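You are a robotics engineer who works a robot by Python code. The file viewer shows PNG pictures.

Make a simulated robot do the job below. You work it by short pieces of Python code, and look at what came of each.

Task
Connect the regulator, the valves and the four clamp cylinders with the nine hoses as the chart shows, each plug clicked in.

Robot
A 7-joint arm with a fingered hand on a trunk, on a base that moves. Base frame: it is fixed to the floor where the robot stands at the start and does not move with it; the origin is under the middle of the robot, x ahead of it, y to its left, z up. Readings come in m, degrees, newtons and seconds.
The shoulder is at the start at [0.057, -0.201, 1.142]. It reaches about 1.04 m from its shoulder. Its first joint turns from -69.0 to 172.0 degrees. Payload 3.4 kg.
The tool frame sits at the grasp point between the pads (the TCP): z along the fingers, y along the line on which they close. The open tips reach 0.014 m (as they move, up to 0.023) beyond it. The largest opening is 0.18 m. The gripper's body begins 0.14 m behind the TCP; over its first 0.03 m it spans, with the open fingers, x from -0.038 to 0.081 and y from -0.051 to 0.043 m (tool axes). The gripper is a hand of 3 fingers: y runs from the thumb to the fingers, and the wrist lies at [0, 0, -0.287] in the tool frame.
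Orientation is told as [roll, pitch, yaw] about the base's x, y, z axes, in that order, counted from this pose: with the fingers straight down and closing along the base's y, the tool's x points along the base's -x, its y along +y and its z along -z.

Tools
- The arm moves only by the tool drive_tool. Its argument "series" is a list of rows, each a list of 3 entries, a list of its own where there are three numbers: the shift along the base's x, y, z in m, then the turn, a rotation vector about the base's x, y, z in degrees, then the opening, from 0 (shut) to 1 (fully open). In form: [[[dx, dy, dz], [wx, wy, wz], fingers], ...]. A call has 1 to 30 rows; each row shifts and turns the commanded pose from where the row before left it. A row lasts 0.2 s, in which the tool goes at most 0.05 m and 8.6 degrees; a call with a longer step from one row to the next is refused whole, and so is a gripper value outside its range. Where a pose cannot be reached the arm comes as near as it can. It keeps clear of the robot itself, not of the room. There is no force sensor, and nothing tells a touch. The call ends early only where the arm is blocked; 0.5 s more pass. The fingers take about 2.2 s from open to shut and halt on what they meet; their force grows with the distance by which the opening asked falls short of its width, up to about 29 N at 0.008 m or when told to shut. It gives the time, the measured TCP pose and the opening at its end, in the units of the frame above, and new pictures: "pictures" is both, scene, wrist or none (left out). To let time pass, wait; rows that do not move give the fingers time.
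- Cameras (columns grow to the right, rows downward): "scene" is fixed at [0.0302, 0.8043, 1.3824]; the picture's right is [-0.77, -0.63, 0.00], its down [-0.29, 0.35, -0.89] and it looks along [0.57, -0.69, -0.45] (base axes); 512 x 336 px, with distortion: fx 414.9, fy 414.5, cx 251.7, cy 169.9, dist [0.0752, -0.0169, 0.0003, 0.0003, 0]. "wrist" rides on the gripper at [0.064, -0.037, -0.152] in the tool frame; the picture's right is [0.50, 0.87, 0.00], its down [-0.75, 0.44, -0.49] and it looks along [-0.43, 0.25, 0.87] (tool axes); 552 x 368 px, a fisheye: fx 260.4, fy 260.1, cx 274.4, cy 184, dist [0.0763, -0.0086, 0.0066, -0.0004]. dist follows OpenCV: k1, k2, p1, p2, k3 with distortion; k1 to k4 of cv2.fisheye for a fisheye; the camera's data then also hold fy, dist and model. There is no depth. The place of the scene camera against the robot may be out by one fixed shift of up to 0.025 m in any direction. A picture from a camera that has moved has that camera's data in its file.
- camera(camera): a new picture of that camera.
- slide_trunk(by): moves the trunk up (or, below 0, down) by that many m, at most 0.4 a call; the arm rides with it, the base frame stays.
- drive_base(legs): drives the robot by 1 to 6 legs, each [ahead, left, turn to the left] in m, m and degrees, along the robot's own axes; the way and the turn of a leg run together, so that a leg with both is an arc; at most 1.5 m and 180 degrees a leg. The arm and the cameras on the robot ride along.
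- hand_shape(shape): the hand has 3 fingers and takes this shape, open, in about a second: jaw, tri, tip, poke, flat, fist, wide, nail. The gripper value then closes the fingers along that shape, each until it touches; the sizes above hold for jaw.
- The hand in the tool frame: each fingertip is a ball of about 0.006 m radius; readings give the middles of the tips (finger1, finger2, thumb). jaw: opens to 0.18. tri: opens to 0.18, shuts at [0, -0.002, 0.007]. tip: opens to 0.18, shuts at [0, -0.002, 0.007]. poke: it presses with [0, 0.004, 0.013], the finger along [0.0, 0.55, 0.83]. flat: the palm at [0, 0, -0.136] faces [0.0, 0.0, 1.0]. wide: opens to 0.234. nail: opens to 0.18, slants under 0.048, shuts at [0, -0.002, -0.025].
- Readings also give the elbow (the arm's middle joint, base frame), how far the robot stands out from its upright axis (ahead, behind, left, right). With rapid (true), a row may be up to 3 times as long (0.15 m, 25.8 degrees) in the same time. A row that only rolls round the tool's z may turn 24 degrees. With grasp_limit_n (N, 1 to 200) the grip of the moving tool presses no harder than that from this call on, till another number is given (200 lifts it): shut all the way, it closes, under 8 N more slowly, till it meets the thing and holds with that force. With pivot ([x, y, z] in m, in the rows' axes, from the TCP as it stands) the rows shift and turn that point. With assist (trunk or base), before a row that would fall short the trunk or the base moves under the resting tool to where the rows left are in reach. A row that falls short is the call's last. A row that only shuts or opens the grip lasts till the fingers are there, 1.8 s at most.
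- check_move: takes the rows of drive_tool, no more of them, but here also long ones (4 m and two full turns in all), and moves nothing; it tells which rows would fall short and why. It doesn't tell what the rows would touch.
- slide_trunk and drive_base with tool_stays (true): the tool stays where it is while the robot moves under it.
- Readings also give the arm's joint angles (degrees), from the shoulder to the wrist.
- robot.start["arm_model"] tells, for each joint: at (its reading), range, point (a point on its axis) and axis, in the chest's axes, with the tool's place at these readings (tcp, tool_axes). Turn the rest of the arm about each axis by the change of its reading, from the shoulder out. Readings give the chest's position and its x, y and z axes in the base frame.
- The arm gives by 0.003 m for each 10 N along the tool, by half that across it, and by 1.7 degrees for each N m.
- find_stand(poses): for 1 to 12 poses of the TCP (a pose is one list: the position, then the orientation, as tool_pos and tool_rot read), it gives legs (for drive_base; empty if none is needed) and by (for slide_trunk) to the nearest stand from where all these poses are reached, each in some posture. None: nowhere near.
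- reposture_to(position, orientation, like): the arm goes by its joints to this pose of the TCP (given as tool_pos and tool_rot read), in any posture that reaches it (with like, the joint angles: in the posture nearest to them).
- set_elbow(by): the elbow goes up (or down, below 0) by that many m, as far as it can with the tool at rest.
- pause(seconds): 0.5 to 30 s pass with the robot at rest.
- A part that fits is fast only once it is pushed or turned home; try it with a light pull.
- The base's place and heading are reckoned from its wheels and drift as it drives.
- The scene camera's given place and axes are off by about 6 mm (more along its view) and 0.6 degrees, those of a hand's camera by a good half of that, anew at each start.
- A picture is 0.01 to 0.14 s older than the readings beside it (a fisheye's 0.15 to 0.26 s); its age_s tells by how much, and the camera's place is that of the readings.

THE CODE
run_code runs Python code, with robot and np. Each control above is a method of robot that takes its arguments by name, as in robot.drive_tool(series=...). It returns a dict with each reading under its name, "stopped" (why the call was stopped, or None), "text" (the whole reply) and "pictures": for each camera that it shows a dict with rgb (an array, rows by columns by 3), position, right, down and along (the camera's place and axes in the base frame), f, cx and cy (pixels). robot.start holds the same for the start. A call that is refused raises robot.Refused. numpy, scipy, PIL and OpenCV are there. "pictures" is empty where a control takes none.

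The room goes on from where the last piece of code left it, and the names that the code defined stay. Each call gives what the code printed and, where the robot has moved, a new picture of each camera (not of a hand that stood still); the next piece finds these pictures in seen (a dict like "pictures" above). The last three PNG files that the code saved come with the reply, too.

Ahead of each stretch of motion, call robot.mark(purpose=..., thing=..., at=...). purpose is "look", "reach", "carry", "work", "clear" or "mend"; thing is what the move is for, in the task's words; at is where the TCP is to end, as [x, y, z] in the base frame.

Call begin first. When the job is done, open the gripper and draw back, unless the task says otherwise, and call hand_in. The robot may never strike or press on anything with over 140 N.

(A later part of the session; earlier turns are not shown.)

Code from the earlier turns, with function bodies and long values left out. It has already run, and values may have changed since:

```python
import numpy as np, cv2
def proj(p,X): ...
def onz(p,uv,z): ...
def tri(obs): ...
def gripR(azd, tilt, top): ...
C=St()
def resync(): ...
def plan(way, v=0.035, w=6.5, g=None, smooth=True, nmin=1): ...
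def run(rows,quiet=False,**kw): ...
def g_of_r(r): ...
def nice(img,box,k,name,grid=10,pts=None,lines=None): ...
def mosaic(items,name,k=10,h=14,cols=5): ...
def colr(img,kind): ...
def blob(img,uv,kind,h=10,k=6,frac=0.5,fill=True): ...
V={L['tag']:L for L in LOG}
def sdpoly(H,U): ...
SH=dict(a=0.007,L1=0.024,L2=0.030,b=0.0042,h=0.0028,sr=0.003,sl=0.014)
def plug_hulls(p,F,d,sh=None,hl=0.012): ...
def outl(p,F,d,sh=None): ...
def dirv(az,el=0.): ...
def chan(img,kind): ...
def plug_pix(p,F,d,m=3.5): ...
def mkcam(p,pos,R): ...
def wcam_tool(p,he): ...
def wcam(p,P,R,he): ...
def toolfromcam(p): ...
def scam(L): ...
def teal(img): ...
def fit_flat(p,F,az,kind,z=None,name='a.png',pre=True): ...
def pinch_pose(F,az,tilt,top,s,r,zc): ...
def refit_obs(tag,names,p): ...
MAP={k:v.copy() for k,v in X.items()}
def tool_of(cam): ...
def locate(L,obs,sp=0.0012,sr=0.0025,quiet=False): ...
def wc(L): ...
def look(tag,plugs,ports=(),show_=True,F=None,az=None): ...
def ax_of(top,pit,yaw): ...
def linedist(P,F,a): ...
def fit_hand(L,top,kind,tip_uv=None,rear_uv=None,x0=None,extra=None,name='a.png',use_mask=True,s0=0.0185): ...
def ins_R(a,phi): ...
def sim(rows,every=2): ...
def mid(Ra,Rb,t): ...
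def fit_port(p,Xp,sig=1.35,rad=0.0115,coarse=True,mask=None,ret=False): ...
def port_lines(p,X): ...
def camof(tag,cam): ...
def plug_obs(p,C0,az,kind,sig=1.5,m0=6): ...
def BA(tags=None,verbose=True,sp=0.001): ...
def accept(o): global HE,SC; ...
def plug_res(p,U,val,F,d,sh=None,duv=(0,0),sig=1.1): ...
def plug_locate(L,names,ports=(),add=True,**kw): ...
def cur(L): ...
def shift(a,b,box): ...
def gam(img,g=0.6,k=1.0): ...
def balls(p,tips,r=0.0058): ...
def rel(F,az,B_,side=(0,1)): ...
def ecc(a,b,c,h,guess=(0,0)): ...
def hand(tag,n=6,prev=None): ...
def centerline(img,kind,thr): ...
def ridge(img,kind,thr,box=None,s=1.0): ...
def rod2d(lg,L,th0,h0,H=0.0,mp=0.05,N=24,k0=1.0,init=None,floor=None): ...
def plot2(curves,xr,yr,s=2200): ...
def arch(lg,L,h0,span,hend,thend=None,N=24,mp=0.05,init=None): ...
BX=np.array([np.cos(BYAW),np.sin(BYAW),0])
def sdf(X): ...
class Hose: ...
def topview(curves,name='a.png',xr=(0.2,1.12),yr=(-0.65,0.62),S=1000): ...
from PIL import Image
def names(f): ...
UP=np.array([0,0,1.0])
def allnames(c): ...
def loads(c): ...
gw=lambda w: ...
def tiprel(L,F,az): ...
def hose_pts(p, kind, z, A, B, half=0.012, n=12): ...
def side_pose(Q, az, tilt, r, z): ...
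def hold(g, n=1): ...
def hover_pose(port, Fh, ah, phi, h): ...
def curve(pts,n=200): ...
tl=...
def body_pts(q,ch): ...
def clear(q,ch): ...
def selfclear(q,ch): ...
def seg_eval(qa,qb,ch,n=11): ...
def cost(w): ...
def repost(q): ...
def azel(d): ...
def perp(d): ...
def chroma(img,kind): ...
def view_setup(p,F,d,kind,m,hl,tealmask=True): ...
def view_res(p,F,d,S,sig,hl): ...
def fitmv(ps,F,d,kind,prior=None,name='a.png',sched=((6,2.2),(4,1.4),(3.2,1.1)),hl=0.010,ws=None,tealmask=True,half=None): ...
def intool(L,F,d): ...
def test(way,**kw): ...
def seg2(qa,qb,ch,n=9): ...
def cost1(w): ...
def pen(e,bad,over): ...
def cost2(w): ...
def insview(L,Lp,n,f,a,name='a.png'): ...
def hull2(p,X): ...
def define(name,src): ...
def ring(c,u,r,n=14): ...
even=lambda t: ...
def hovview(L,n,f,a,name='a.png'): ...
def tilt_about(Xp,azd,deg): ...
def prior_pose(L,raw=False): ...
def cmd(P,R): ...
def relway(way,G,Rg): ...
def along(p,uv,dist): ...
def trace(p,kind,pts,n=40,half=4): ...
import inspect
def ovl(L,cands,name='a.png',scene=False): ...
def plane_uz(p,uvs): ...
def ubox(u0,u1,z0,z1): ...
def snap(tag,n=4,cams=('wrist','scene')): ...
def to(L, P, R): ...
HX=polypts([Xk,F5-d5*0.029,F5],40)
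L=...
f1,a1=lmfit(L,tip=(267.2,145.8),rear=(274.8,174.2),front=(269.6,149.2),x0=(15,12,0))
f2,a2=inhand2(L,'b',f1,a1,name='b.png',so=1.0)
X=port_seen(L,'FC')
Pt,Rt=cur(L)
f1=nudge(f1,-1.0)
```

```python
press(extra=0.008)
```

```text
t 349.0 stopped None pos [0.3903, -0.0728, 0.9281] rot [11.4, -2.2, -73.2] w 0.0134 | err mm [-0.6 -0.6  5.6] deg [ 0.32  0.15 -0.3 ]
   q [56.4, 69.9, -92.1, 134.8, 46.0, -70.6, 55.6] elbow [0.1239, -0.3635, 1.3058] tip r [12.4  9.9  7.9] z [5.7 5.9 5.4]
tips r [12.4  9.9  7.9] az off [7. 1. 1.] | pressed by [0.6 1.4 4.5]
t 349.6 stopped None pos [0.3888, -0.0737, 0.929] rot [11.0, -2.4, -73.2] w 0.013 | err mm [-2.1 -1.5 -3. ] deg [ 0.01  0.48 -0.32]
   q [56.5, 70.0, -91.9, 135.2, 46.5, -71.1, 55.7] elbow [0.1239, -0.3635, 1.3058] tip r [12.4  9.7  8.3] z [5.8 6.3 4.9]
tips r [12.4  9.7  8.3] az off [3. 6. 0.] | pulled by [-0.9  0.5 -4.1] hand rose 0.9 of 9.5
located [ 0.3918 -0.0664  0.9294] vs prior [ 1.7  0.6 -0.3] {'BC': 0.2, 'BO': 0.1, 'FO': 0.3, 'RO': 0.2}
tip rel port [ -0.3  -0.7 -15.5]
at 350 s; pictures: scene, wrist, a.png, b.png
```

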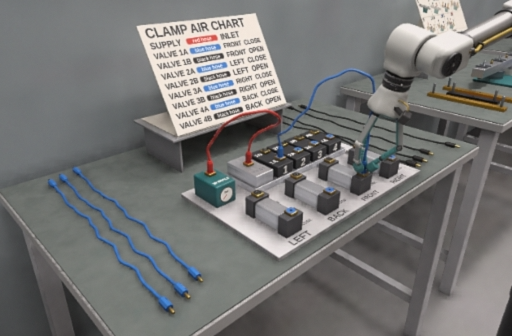

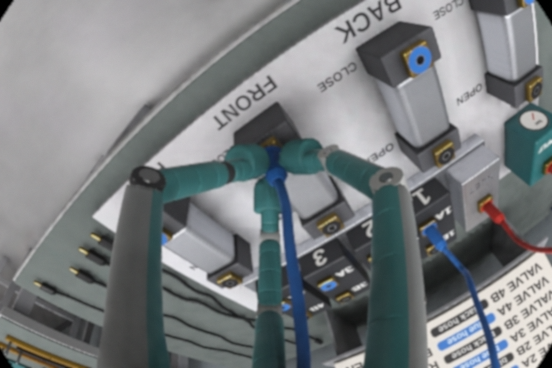

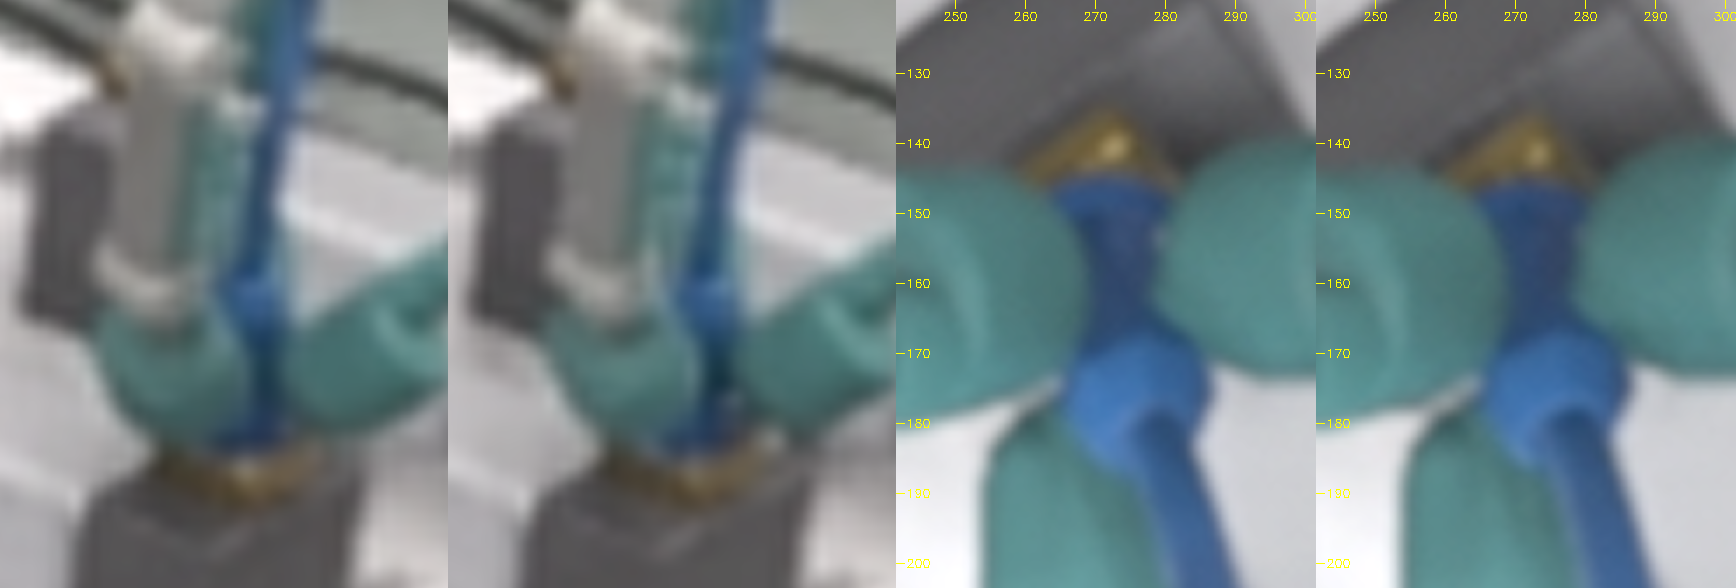

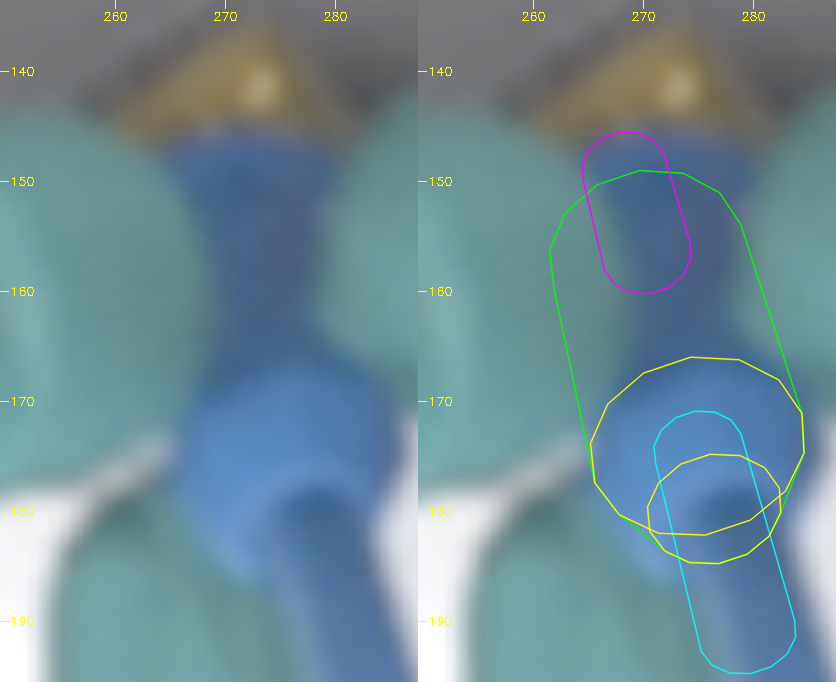

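```python
Lh=V['j5']; pwh=wc(Lh); psh=scam(V['i4'])
nice(gam(pwh['rgb'],0.7,1.2),(20,190,200,368),6,'a.png',10)
nice(gam(scam(V['h2'])['rgb'],0.7,1.2),(275,90,490,190),6,'b.png',10)
```

```text
at 350 s; pictures: a.png, b.png
```

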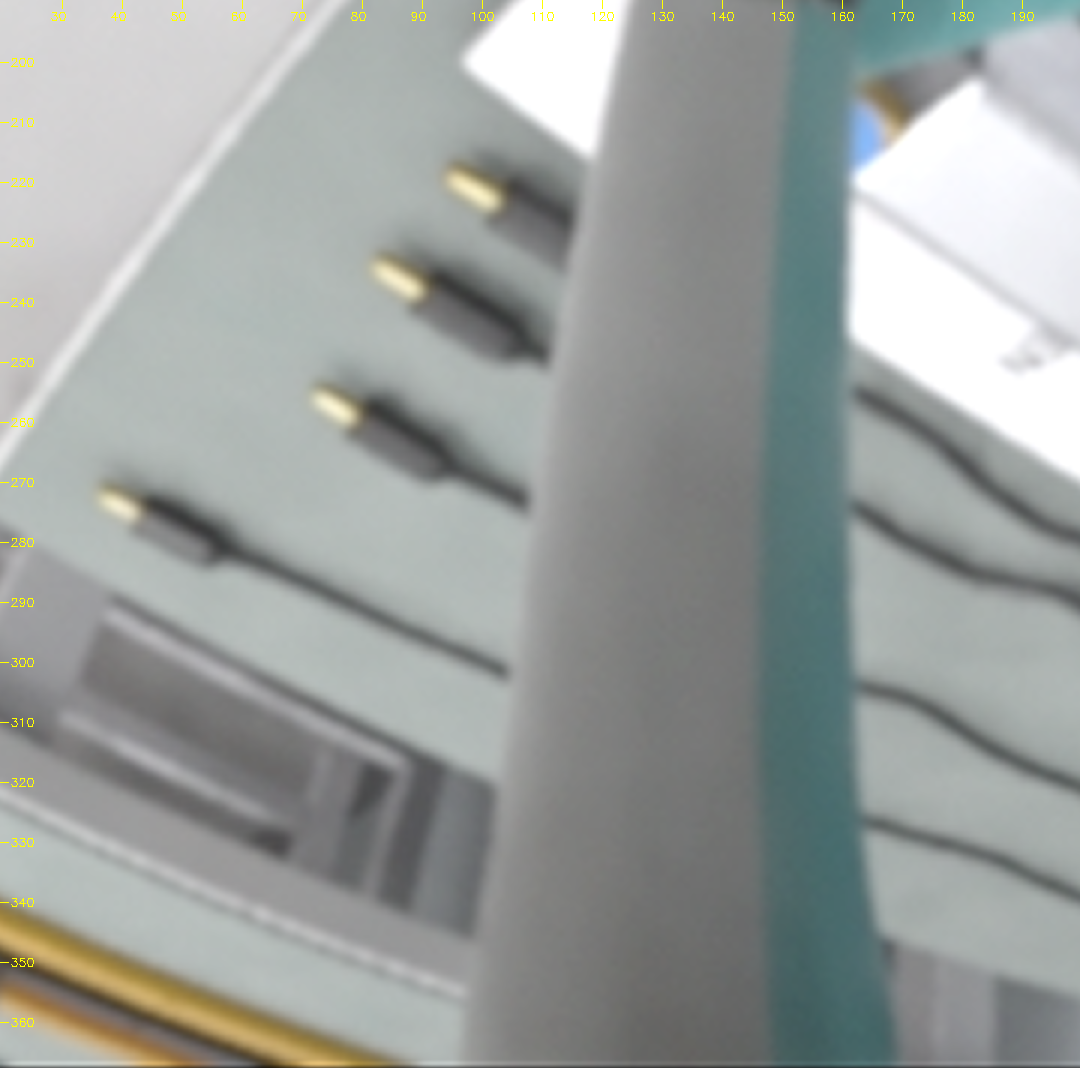

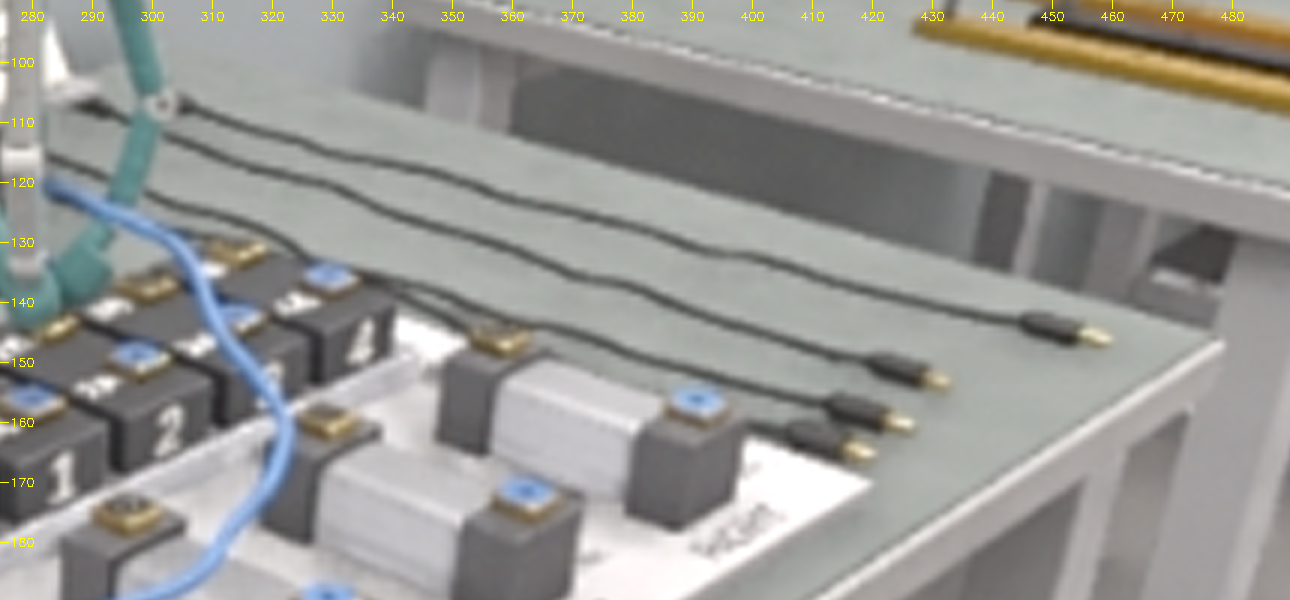

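```python
psh=scam(V['h2']); KP=[]
for uw,us,ut in (((103,223.5),(415,164.3),(94,218.5)),((90,238.5),(421.5,159.3),(81.5,233.5)),((79.5,259.5),(427.5,152.3),(72,255.5)),((43,275),(454.5,145.3),(36,271.7))):
    A=onz(pwh,uw,0.8511)[0]; B=onz(psh,us,0.8511)[0]; T=onz(pwh,ut,0.8511)[0]; print(A.round(3),B.round(3),'u %.3f'%(A@BX),round(azel(T-A)[0]),tri([(pwh,uw),(psh,us)])[0].round(3)); KP.append(A)
print('board corner',onz(pwh,(97,200),0.853),'far ends',onz(psh,(301,106),0.851),onz(psh,(286,106),0.851))
Pw=C.cp-C.cR[:,2]*0.287; Rb=tl(C.cR,197,11); P1=Pw+Rb[:,2]*0.287+UP*0.008
Fk=KP[0]; G=Fk-dirv(172)*0.052; g22=g_of_r(0.022)
way=[(P1,Rb,g22),cmd(np.array([0.325,-0.17,0.985]),tl(gripR(200,0,'th'),190,6))+(g22,),cmd(np.array([0.37,-0.30,0.96]),gripR(202,0,'th'))+(g_of_r(0.018),),cmd(np.r_[G[:2],0.895],gripR(202,0,'th'))+(g_of_r(0.016),)]
g0=C.g; C.g=g22; rows=plan2(way,box=2,v=0.03); C.g=g0; print(len(rows),ok(rows)); testrows(rows,2); print([c[1] for c in pathclear(rows,HX)])
```

```text
[ 0.347 -0.309  0.851] [ 0.346 -0.305  0.851] u 0.384 -179 [ 0.348 -0.312  0.848]
[ 0.343 -0.351  0.851] [ 0.343 -0.349  0.851] u 0.386 177 [ 0.344 -0.352  0.85 ]
[ 0.347 -0.413  0.851] [ 0.347 -0.408  0.851] u 0.398 179 [ 0.348 -0.414  0.849]
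[ 0.305 -0.514  0.851] [ 0.302 -0.512  0.851] u 0.370 -176 [ 0.305 -0.523  0.846]
board corner [[ 0.32293061 -0.27389396  0.853     ]] far ends [[ 0.87762706 -0.53496588  0.851     ]] [[ 0.9231821  -0.49735982  0.851     ]]
15 (True, 'every row is in reach\nfingertips at the last pose, as now bent (base frame): [[0.398, -0.31, 0.888], [0.403, -0.33, 0.888], [0.389, -0.326, 0.889]]')
2 [ 0.36 -0.08  0.93] [ 58.  70. -92. 136.  53. -76.  54.] e 0.0 0.0 dq 5 clear 0.003
4 [ 0.33 -0.11  0.95] [ 61.  74. -90. 137.  64. -80.  47.] e 0.0 0.0 dq 5 clear 0.039
6 [ 0.33 -0.16  0.98] [ 65.  80. -87. 134.  74. -82.  36.] e 0.0 0.0 dq 6 clear 0.053
8 [ 0.34 -0.21  0.98] [ 65.  84. -87. 129.  76. -79.  26.] e 0.0 0.0 dq 5 clear 0.046
10 [ 0.36 -0.27  0.97] [ 64.  86. -87. 123.  77. -74.  17.] e 0.0 0.0 dq 5 clear 0.054
12 [ 0.38 -0.31  0.94] [ 63.  86. -88. 115.  77. -69.  10.] e 0.0 0.0 dq 4 clear 0.064
14 [ 0.4  -0.32  0.9 ] [ 61.  81. -90. 107.  76. -65.   8.] e 0.0 0.0 dq 3 clear 0.025
15 [ 0.4  -0.32  0.89] [ 61.  80. -90. 106.  76. -64.   7.] e 0.0 0.0 dq 1 clear 0.019
[16, 17, 21, 33, 48, 54, 64, 67, 62, 57, 59, 70, 69, 55, 36, 31]
at 350 s; pictures: scene, wrist
```

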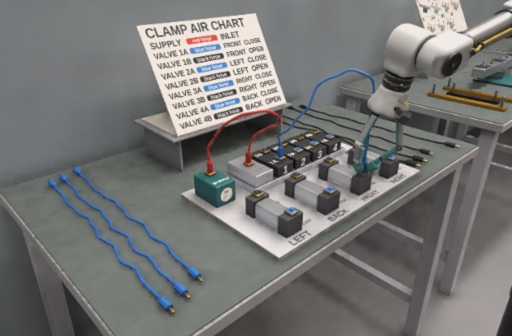

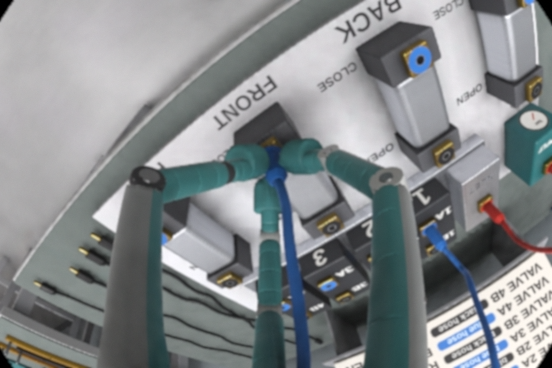

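```python
letgo('b',0.023)
G=Fk-dirv(178)*0.052
Pw=C.cp-C.cR[:,2]*0.287; Rb=tl(C.cR,197,11); P1=Pw+Rb[:,2]*0.287+UP*0.01
way=[(P1,Rb,g22),cmd(np.array([0.322,-0.16,0.985]),tl(gripR(200,0,'th'),190,6))+(g22,),cmd(np.array([0.37,-0.30,0.96]),gripR(206,0,'th'))+(g_of_r(0.018),),cmd(np.r_[G[:2],0.895],gripR(208,0,'th'))+(g_of_r(0.016),)]
rows=plan2(way,box=2,v=0.03); k,t=ok(rows); print(k,t[:100])
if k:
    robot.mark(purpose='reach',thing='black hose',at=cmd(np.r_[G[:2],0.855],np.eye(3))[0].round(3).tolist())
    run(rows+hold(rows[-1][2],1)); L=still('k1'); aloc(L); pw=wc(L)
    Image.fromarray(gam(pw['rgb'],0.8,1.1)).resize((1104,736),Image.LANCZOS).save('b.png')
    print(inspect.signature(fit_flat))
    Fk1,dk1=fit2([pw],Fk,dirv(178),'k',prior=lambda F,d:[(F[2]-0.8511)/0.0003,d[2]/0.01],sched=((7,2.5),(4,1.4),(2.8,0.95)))
```

```text
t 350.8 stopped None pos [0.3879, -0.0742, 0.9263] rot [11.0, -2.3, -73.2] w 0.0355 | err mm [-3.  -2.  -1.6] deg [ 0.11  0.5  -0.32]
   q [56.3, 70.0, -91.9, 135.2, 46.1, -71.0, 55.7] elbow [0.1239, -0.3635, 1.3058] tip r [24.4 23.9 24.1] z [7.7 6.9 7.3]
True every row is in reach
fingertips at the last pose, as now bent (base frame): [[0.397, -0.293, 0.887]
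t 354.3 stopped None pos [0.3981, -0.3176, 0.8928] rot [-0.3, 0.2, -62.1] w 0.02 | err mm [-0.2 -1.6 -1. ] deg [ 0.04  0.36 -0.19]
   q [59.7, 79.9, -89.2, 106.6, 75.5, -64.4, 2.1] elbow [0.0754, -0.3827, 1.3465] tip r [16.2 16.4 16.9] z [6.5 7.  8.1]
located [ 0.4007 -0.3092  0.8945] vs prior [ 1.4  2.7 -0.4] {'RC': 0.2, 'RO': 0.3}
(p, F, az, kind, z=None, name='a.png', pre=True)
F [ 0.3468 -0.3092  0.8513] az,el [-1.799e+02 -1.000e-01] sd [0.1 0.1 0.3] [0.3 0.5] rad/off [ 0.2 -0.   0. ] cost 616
at 354 s; pictures: scene, wrist, b.png, a.png
```

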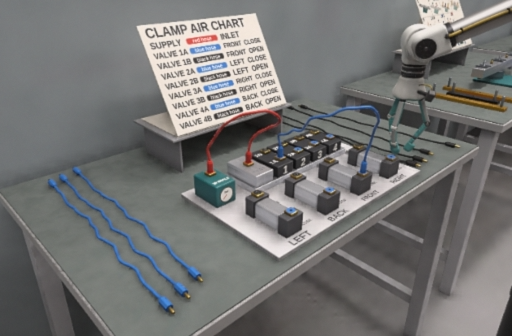

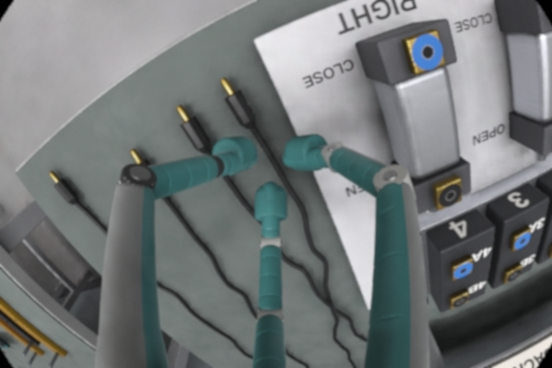

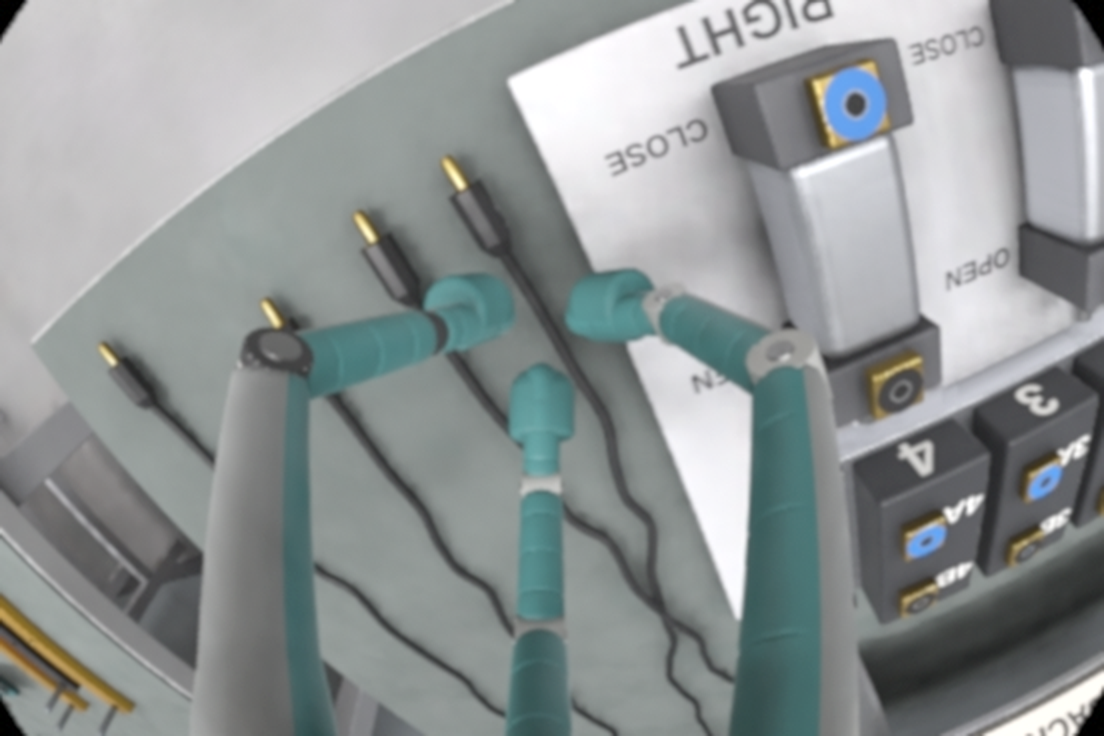

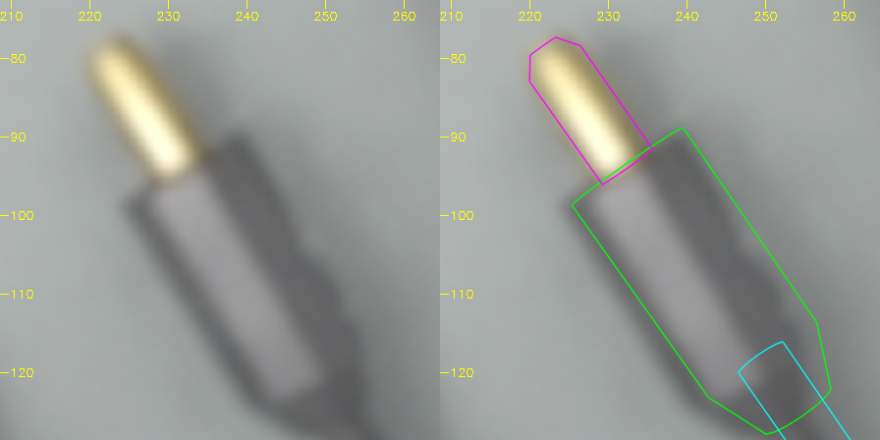

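```python
L8=snap('k1b',n=8,cams=('wrist',)); p8=L8['wrist']
nice(gam(p8['rgb'],0.5,1.5),(295,255,375,368),10,'a.png',10)
print(onz(pw,(330,305),0.849))
nice(gam(scam(V['i4'])['rgb'],0.6,1.4),(275,105,375,165),12,'b.png',10)
```

```text
[[ 0.61995612 -0.35944886  0.849     ]]
at 354 s; pictures: a.png, b.png
```

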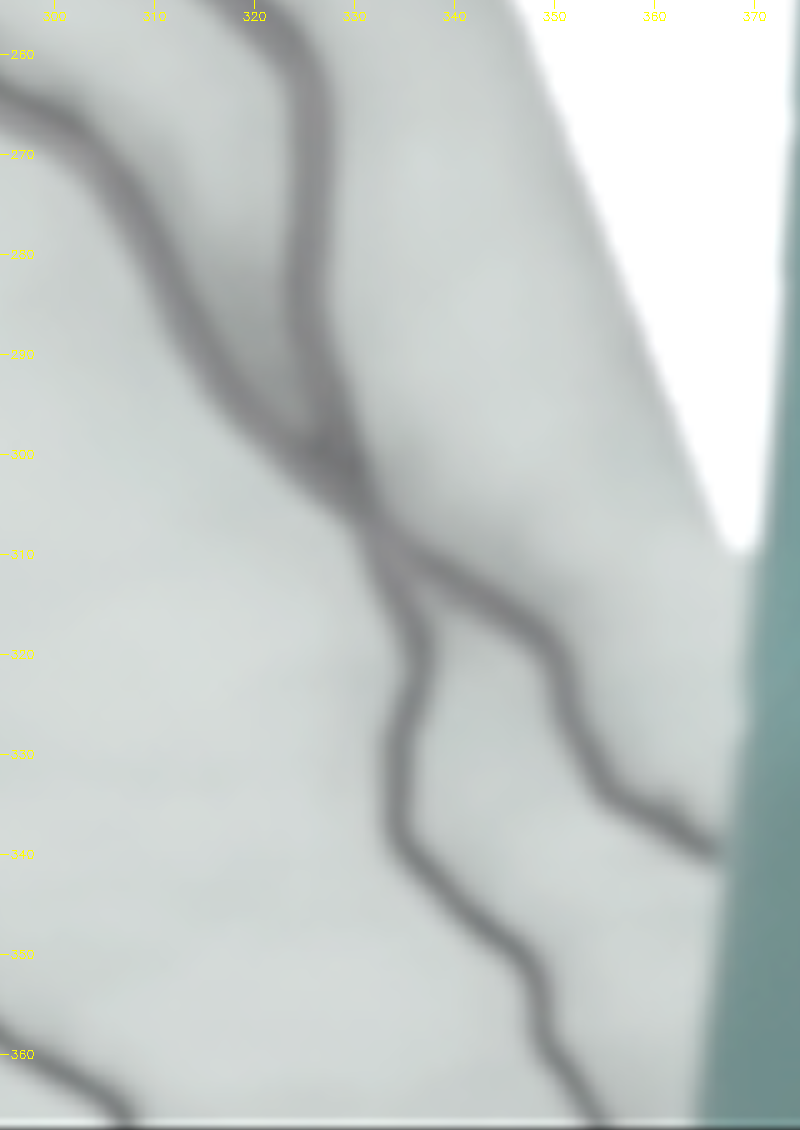

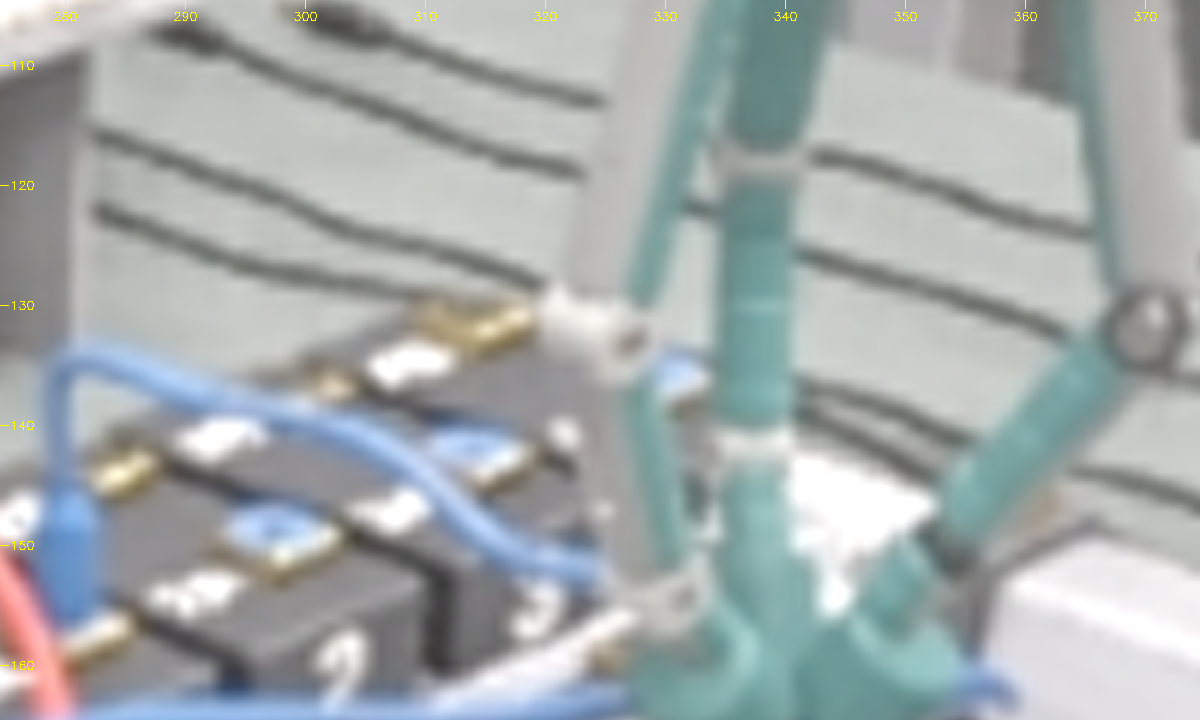

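```python
Fk2,dk2=fit2([pw],KP[1],dirv(177),'k',prior=lambda F,d:[(F[2]-0.8511)/0.0003,d[2]/0.01],sched=((7,2.5),(4,1.4),(2.8,0.95)),name='b.png')
Xh=onz(pw,(236,190),0.8495)[0]; Xr_=Fk2-dk2*0.029; print(Xh, azel(Xr_-Xh))
dh=(Xr_-Xh)*[1,1,0]; dh/=np.linalg.norm(dh); az=azel(dh)[0]%360
G=Xr_-dh*0.023+dirv(az+90)*0.0025; G[2]=0.8548; Rp=gripR(az+30,0,'th'); print(G,az)
Pc,Rc=to(L,G,Rp)
robot.mark(purpose='reach',thing='black hose',at=Pc.round(3).tolist())
if mv([(Pc+UP*0.022,Rc,g_of_r(0.016)),(Pc,Rc,g_of_r(0.0155))],v=0.014,settle=0):
    run(hold(gw(0.005),3),grasp_limit_n=3); print(spiral())
    L=snap('k2',n=2); nice(gam(wc(L)['rgb'],0.6,1.3),(190,70,340,240),5,'a.png',10)
```

```text
F [ 0.3433 -0.3516  0.8512] az,el [ 1.748e+02 -1.000e-01] sd [0.1 0.1 0.3] [0.3 0.5] rad/off [ 0.06 -0.    0.  ] cost 435
[ 0.41685526 -0.35660134  0.8495    ] (np.float64(176.90646134780224), np.float64(2.20221939952706))
[ 0.3950594  -0.35792703  0.8548    ] 176.90646134780224
t 356.2 stopped None pos [0.3911, -0.3666, 0.8544] rot [0.2, 0.1, -63.1] w 0.0191 | err mm [-1.6 -1.8  0.2] deg [ 0.21  0.26 -0.3 ]
   q [55.9, 79.2, -89.7, 98.1, 77.4, -58.1, -4.6] elbow [0.0732, -0.3812, 1.3396] tip r [16.2 16.4 15.8] z [6.5 7.  8.2]
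t 357.1 stopped None pos [0.3912, -0.3652, 0.8549] rot [0.3, 0.1, -63.1] w 0.0106 | err mm [-1.5 -0.4  0.7] deg [ 0.25  0.17 -0.3 ]
   q [55.8, 79.2, -89.7, 98.1, 77.3, -58.0, -4.4] elbow [0.0732, -0.3812, 1.3396] tip r [10.7 10.8 10. ] z [7.2 6.9 7.5]
tips r [10.7 10.8 10. ] az off [ 1. -0. -2.]
at 357 s; pictures: scene, wrist, b.png, a.png
```

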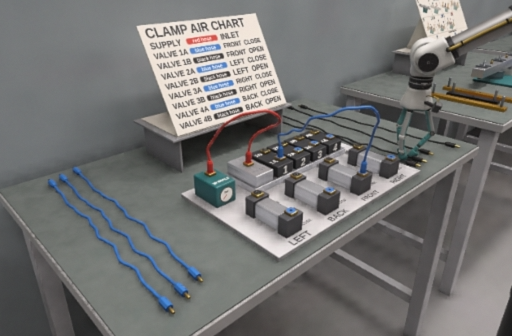

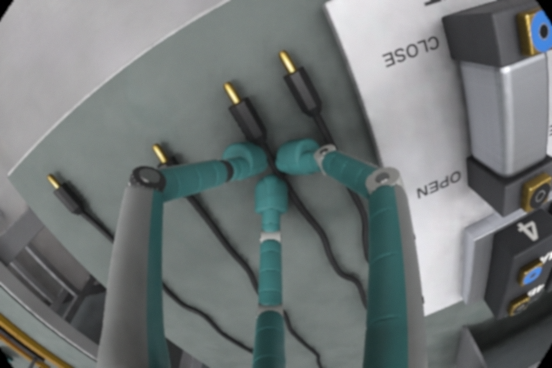

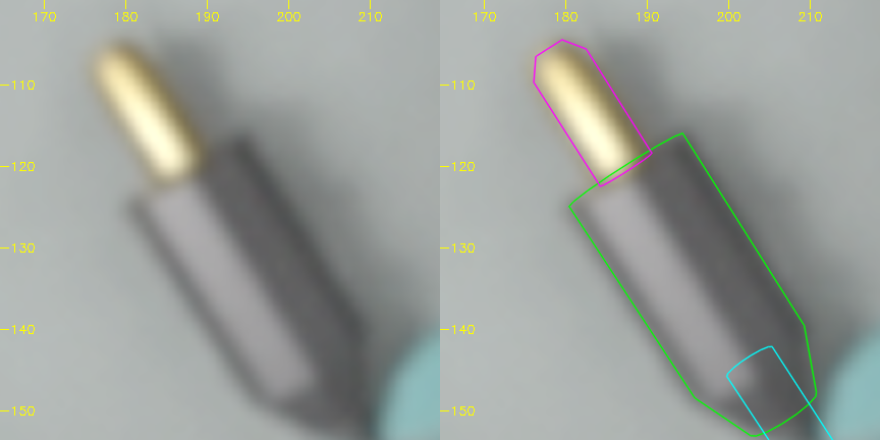

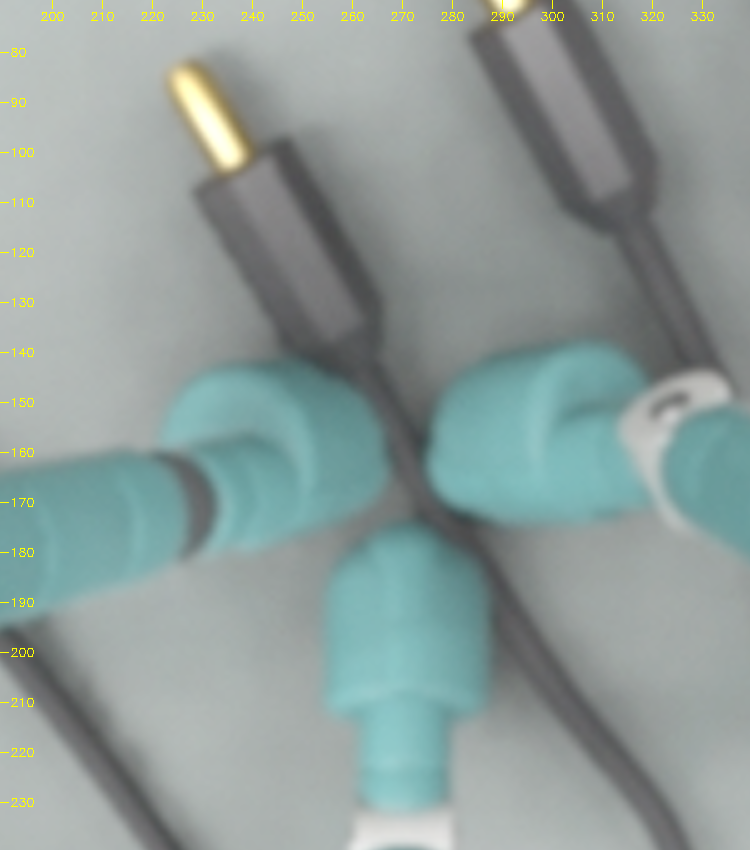

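```python
define('drag2','''
def drag2(F,G,over=0.12,lat=0.0):
    dist=F@BX-UE+over; ge=G@BX-UE; fw=-BX; P0,R0=C.cp.copy(),C.cR.copy(); g=C.g; Q=lambda t:Rot.from_rotvec(np.cross(UP,fw)*np.radians(t)).as_matrix()
    at=lambda s:P0+fw*s+BY*lat*s/dist
    way=[(at(0.012)+UP*0.006,R0,g),(at(ge)+UP*0.006,R0,g),(at(ge+0.035)+UP*0.002,Q(5)@R0,g),(at(dist-0.005)-UP*0.014,Q(12)@R0,g)]
    return plan(way,v=0.022)
''')
rows=drag2(Fk2,G); P_,R_,G_=poses_of(rows); print(P_[-1],azel(R_[-1][:,2])); k,t=ok(rows); print(len(rows),k,t[:100]); testrows(rows,3)
```

```text
[ 0.21365748 -0.34102691  0.84017629] (np.float64(-7.427714664046914), np.float64(-77.60663512113013))
10 True every row is in reach
fingertips at the last pose, as now bent (base frame): [[0.215, -0.332, 0.833]
3 [ 0.34 -0.36  0.86] [ 54.  85. -91. 107.  74. -55.  -1.] e 0.0 0.0 dq 3 clear -0.015
6 [ 0.28 -0.35  0.86] [ 51.  92. -95. 116.  69. -50.   4.] e 0.0 0.0 dq 3 clear -0.015
9 [ 0.22 -0.34  0.85] [  48.  101. -109.  123.   39.  -31.   24.] e 0.2 0.0 dq 15 clear 0.011
10 [ 0.21 -0.34  0.84] [  49.  101. -115.  122.   28.  -27.   32.] e 0.2 0.0 dq 11 clear 0.019
at 357 s; pictures: scene, wrist
```

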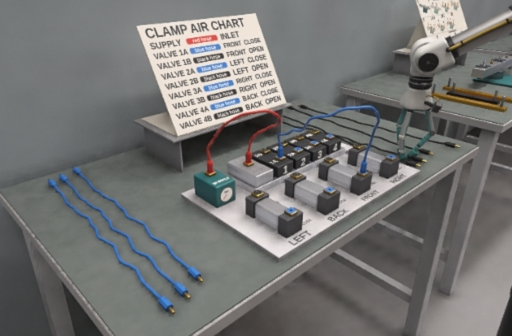

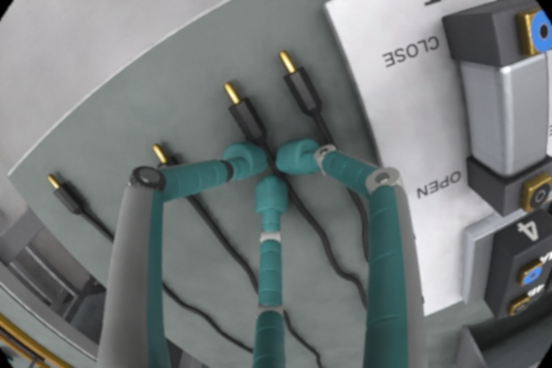

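```python
g=C.g; P0=C.cp.copy(); R0_=C.cR.copy(); a=ax_of('th',10,0); f=np.array([0,-0.002,0.02])
way=[(P0-BX*0.12+UP*0.006,R0_,g),(P0-BX*0.18-UP*0.012,R0_,g),cmd(np.array([0.19,-0.335,0.75]),frame_top(dirv(173,-73),-BX))+(g,),cmd(np.array([0.21,-0.34,0.9]),insR(a,175))+(g,),cmd(np.array([0.32,-0.36,1.1]),insR(a,185))+(g,),cmd(np.array([0.44,-0.38,1.34]),insR(a,215))+(g,),cmd(np.array([0.28,-0.36,1.34]),insR(a,290))+(g,),cmd(np.array([0.30,-0.30,1.2]),insR(a,340))+(g,),cmd(np.array([0.42,-0.16,1.14]),insR(a,365))+(g,),cmd(np.array([0.6,-0.08,1.05]),insR(a,375))+(g,),cmd(*hov('1B',f,a,380))+(g,)]
rows=plan(way,v=0.045,w=8.4); print(len(rows)); testrows(rows,3)
```

```text
51
3 [ 0.28 -0.35  0.86] [ 51.  92. -95. 115.  68. -50.   4.] e 0.1 0.0 dq 6 clear -0.018
6 [ 0.21 -0.34  0.81] [  46.   92. -101.  116.   63.  -47.   19.] e 0.0 0.0 dq 7 clear 0.006
9 [ 0.19 -0.34  0.76] [  46.   82. -101.  104.   76.  -54.   32.] e 0.0 0.0 dq 5 clear -0.009
12 [ 0.21 -0.35  0.87] [  47.  104. -103.  126.   53.  -38.   45.] e 0.1 0.0 dq 9 clear 0.038
15 [ 0.26 -0.36  0.99] [ 51. 113. -86. 132.  73. -48.  27.] e 0.1 0.0 dq 9 clear 0.118
18 [ 0.33 -0.37  1.11] [ 58. 109. -66. 126.  92. -69.  13.] e 0.1 0.0 dq 7 clear 0.231
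21 [ 0.39 -0.38  1.23] [ 66.  96. -49. 112.  99. -95.  -4.] e 0.1 0.0 dq 9 clear 0.334
24 [ 0.43 -0.38  1.33] [  96.   80.  -62.   94.   98. -115.  -21.] e 0.9 0.0 dq 20 clear 0.429
27 [ 0.38 -0.38  1.34] [ 141.   85. -108.   96.  107. -115.  -45.] e 1.5 0.0 dq 21 clear 0.435
28 [ 0.36 -0.38  1.34] [ 167.   85. -135.   98.  110. -115.  -53.] e 2.0 0.0 dq 27 clear 0.435
29 [ 0.35 -0.37  1.34] [ 170.   83. -140.   97.  112. -115.  -62.] e 13658.7 0.4 dq 8 clear 0.432
30 [ 0.33 -0.37  1.34] [ 170.   82. -141.   97.  113. -115.  -70.] e 28923.5 1.1 dq 8 clear 0.429
31 [ 0.31 -0.37  1.34] [ 170.   80. -144.   96.  115. -115.  -79.] e 43445.8 2.1 dq 9 clear 0.426
32 [ 0.29 -0.37  1.34] [ 170.   78. -146.   96.  117. -115.  -87.] e 55686.7 3.2 dq 8 clear 0.422
33 [ 0.28 -0.36  1.33] [ 170.   79. -147.   98.  117. -115.  -94.] e 60711.2 3.5 dq 7 clear 0.410
34 [ 0.28 -0.35  1.31] [ 170.   81. -147.  102.  115. -115.  -99.] e 54856.5 2.9 dq 5 clear 0.389
35 [ 0.29 -0.34  1.28] [ 170.   84. -147.  107.  114. -115. -104.] e 45781.1 2.1 dq 5 clear 0.365
36 [ 0.29 -0.33  1.26] [ 169.   87. -147.  111.  112. -115. -110.] e 35718.3 1.9 dq 6 clear 0.342
37 [ 0.29 -0.32  1.24] [ 168.   89. -147.  114.  109. -115. -117.] e 25267.3 1.6 dq 6 clear 0.319
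38 [ 0.3  -0.31  1.22] [ 133.   94. -112.  120.  107. -115. -123.] e 3.6 0.0 dq 35 clear 0.303
39 [ 0.31 -0.29  1.2 ] [ 131.   91. -115.  122.  106. -111. -128.] e 0.0 0.0 dq 5 clear 0.277
42 [ 0.39 -0.2   1.15] [ 121.   73. -118.  119.  106.  -95. -135.] e 0.1 0.0 dq 7 clear 0.220
45 [ 0.49 -0.13  1.1 ] [ 110.   53. -117.  104.  105.  -85. -144.] e 0.1 0.0 dq 7 clear 0.171
48 [ 0.6  -0.08  1.04] [  98.   34. -114.   77.  105.  -82. -157.] e 0.1 0.0 dq 9 clear 0.106
51 [ 0.66 -0.01  0.97] [  88.   16. -112.   51.  105.  -81. -168.] e 0.2 0.0 dq 8 clear 0.036
at 357 s; pictures: none, as the robot has not moved
```

```python
define('longrows','''
def longrows(way):
    P,R=C.cp,C.cR; rows=[]
    for w in way:
        rows.append([(w[0]-P).round(5).tolist(),np.degrees(Rot.from_matrix(w[1]@R.T).as_rotvec()).round(3).tolist(),float(w[2])]); P,R=w[0],w[1]
    return rows
''')
def kway(ln):
    return [(P0-BX*0.12+UP*0.006,R0_,g),(P0-BX*0.18-UP*0.012,R0_,g)]+[cmd(np.array(P),R)+(g,) for P,R in [([0.19,-0.335,0.75],frame_top(dirv(173,-73),-BX)),([0.21,-0.34,0.9],tl(insR(a,175),173,12)),([0.33,-0.36,1.1],insR(a,185)),([0.48,-0.39,1.34],tl(insR(a,215),-35,ln*0.6)),([0.34,-0.40,1.34],tl(insR(a,285),-45,ln)),([0.30,-0.33,1.2],tl(insR(a,335),-40,ln*0.6)),([0.42,-0.16,1.14],insR(a,360)),([0.6,-0.08,1.05],insR(a,368)),hov('1B',f,a,372)]]
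for ln in (25,):
    way=kway(ln); print(ln,robot.check_move(series=longrows(way))['text'][:300]); testrows(plan(way,v=0.045,w=8.4),3)
```

```text
25 every row is in reach
fingertips at the last pose, as now bent (base frame): [[0.649, -0.025, 0.967], [0.646, -0.007, 0.967], [0.662, -0.013, 0.964]]
3 [ 0.28 -0.35  0.86] [ 51.  92. -95. 115.  69. -50.   4.] e 0.1 0.0 dq 6 clear -0.018
6 [ 0.21 -0.34  0.81] [  46.   92. -101.  117.   63.  -46.   19.] e 0.0 0.0 dq 7 clear 0.006
9 [ 0.19 -0.34  0.76] [  46.   82. -101.  104.   76.  -53.   32.] e 0.0 0.0 dq 5 clear -0.009
12 [ 0.21 -0.34  0.87] [ 49.  98. -97. 122.  70. -52.  35.] e 0.1 0.0 dq 7 clear 0.031
15 [ 0.26 -0.35  0.99] [ 56. 107. -85. 128.  78. -59.  25.] e 0.1 0.0 dq 5 clear 0.112
18 [ 0.33 -0.37  1.1 ] [ 64. 107. -72. 126.  89. -70.  15.] e 0.0 0.0 dq 5 clear 0.222
21 [ 0.4  -0.38  1.21] [ 70.  98. -58. 118.  91. -86.   0.] e 0.1 0.0 dq 5 clear 0.319
24 [ 0.47 -0.39  1.32] [  80.   85.  -50.  105.   87. -102.  -17.] e 0.1 0.0 dq 6 clear 0.415
27 [ 0.44 -0.4   1.34] [  82.   86.  -48.  106.   89. -106.  -40.] e 0.0 0.0 dq 8 clear 0.440
30 [ 0.39 -0.4   1.34] [  82.   92.  -48.  112.   92. -108.  -64.] e 0.0 0.0 dq 8 clear 0.443
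33 [ 0.34 -0.4   1.33] [  82.  100.  -49.  119.   94. -107.  -88.] e 0.0 0.0 dq 8 clear 0.441
36 [ 0.32 -0.37  1.27] [  80.  103.  -56.  125.   97. -102. -108.] e 0.0 0.0 dq 6 clear 0.371
39 [ 0.31 -0.33  1.2 ] [  76.  102.  -62.  131.   95.  -99. -124.] e 0.0 0.0 dq 5 clear 0.297
42 [ 0.37 -0.23  1.16] [  74.   82.  -64.  125.   97. -105. -126.] e 0.0 0.0 dq 7 clear 0.231
45 [ 0.46 -0.15  1.12] [  74.   61.  -68.  110.   93. -108. -133.] e 0.1 0.0 dq 6 clear 0.189
48 [ 0.57 -0.1   1.06] [  75.   42.  -73.   86.   84. -104. -144.] e 0.1 0.0 dq 9 clear 0.127
51 [ 0.64 -0.03  0.99] [  74.   23.  -78.   58.   78.  -97. -157.] e 0.2 0.0 dq 9 clear 0.053
52 [ 0.66 -0.01  0.97] [  74.   18.  -79.   50.   78.  -94. -160.] e 0.2 0.0 dq 8 clear 0.036
at 357 s; pictures: scene, wrist
```

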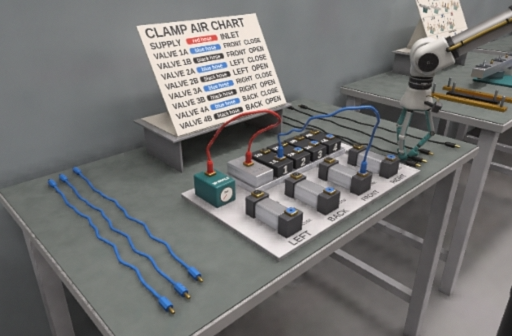

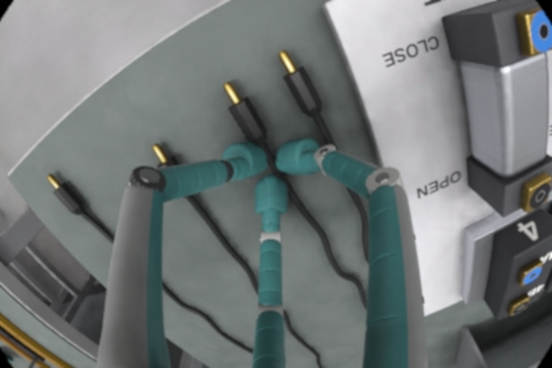

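```python
define('drag2','''
def drag2(F,G,over=0.12,lat=0.0,R1=None):
    dist=F@BX-UE+over; ge=G@BX-UE; fw=-BX; P0,R0=C.cp.copy(),C.cR.copy(); g=C.g; R1=R0 if R1 is None else R1
    at=lambda s:P0+fw*s+BY*lat*min(s/ge,1)
    way=[(at(0.012)+UP*0.005,R0,g),(at(ge)+UP*0.005,R1,g),(at(ge+0.035)+UP*0.001,R1,g),(at(dist-0.004)-UP*0.014,R1,g)]
    return plan(way,v=0.022)
''')
rows=drag2(Fk2,G); k,t=ok(rows)
if k:
    robot.mark(purpose='carry',thing='black hose',at=poses_of(rows)[0][-1].round(3).tolist())
    run(rows); run(hold(g_of_r(0.024),1))
    L=still('k3',tries=15); aloc(L); pw=wc(L); ps2=scam2(L)
    nice(gam(pw['rgb'],0.7,1.2),(180,60,400,280),4,'a.png',20)
    c=proj(ps2,cur(L)[0])[0].astype(int); nice(gam(ps2['rgb'],0.7,1.2),(c[0]-45,c[1]-30,min(c[0]+35,511),c[1]+50),10,'b.png',10)
```

```text
t 360.0 stopped None pos [0.2117, -0.3437, 0.841] rot [0.3, 0.1, -63.1] w 0.01 | err mm [-1.  -2.8  0.8] deg [ 0.25  0.17 -0.3 ]
   q [44.0, 98.3, -98.3, 121.6, 59.8, -42.2, 9.5] elbow [-0.0273, -0.3953, 1.4046] tip r [11.  10.1  9.4] z [6.9 6.7 7. ]
t 361.1 stopped None pos [0.2119, -0.3437, 0.841] rot [0.3, 0.1, -63.1] w 0.0371 | err mm [-0.8 -2.8  0.8] deg [ 0.25  0.17 -0.3 ]
   q [44.0, 98.2, -98.3, 121.6, 59.9, -42.3, 9.4] elbow [-0.0273, -0.3953, 1.4046] tip r [23.4 24.4 25.2] z [7.2 7.6 7.6]
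still moving
no ports seen
cap shift [-1.48 -0.78] rms 0.27
at 364 s; pictures: scene, wrist, a.png, b.png
```

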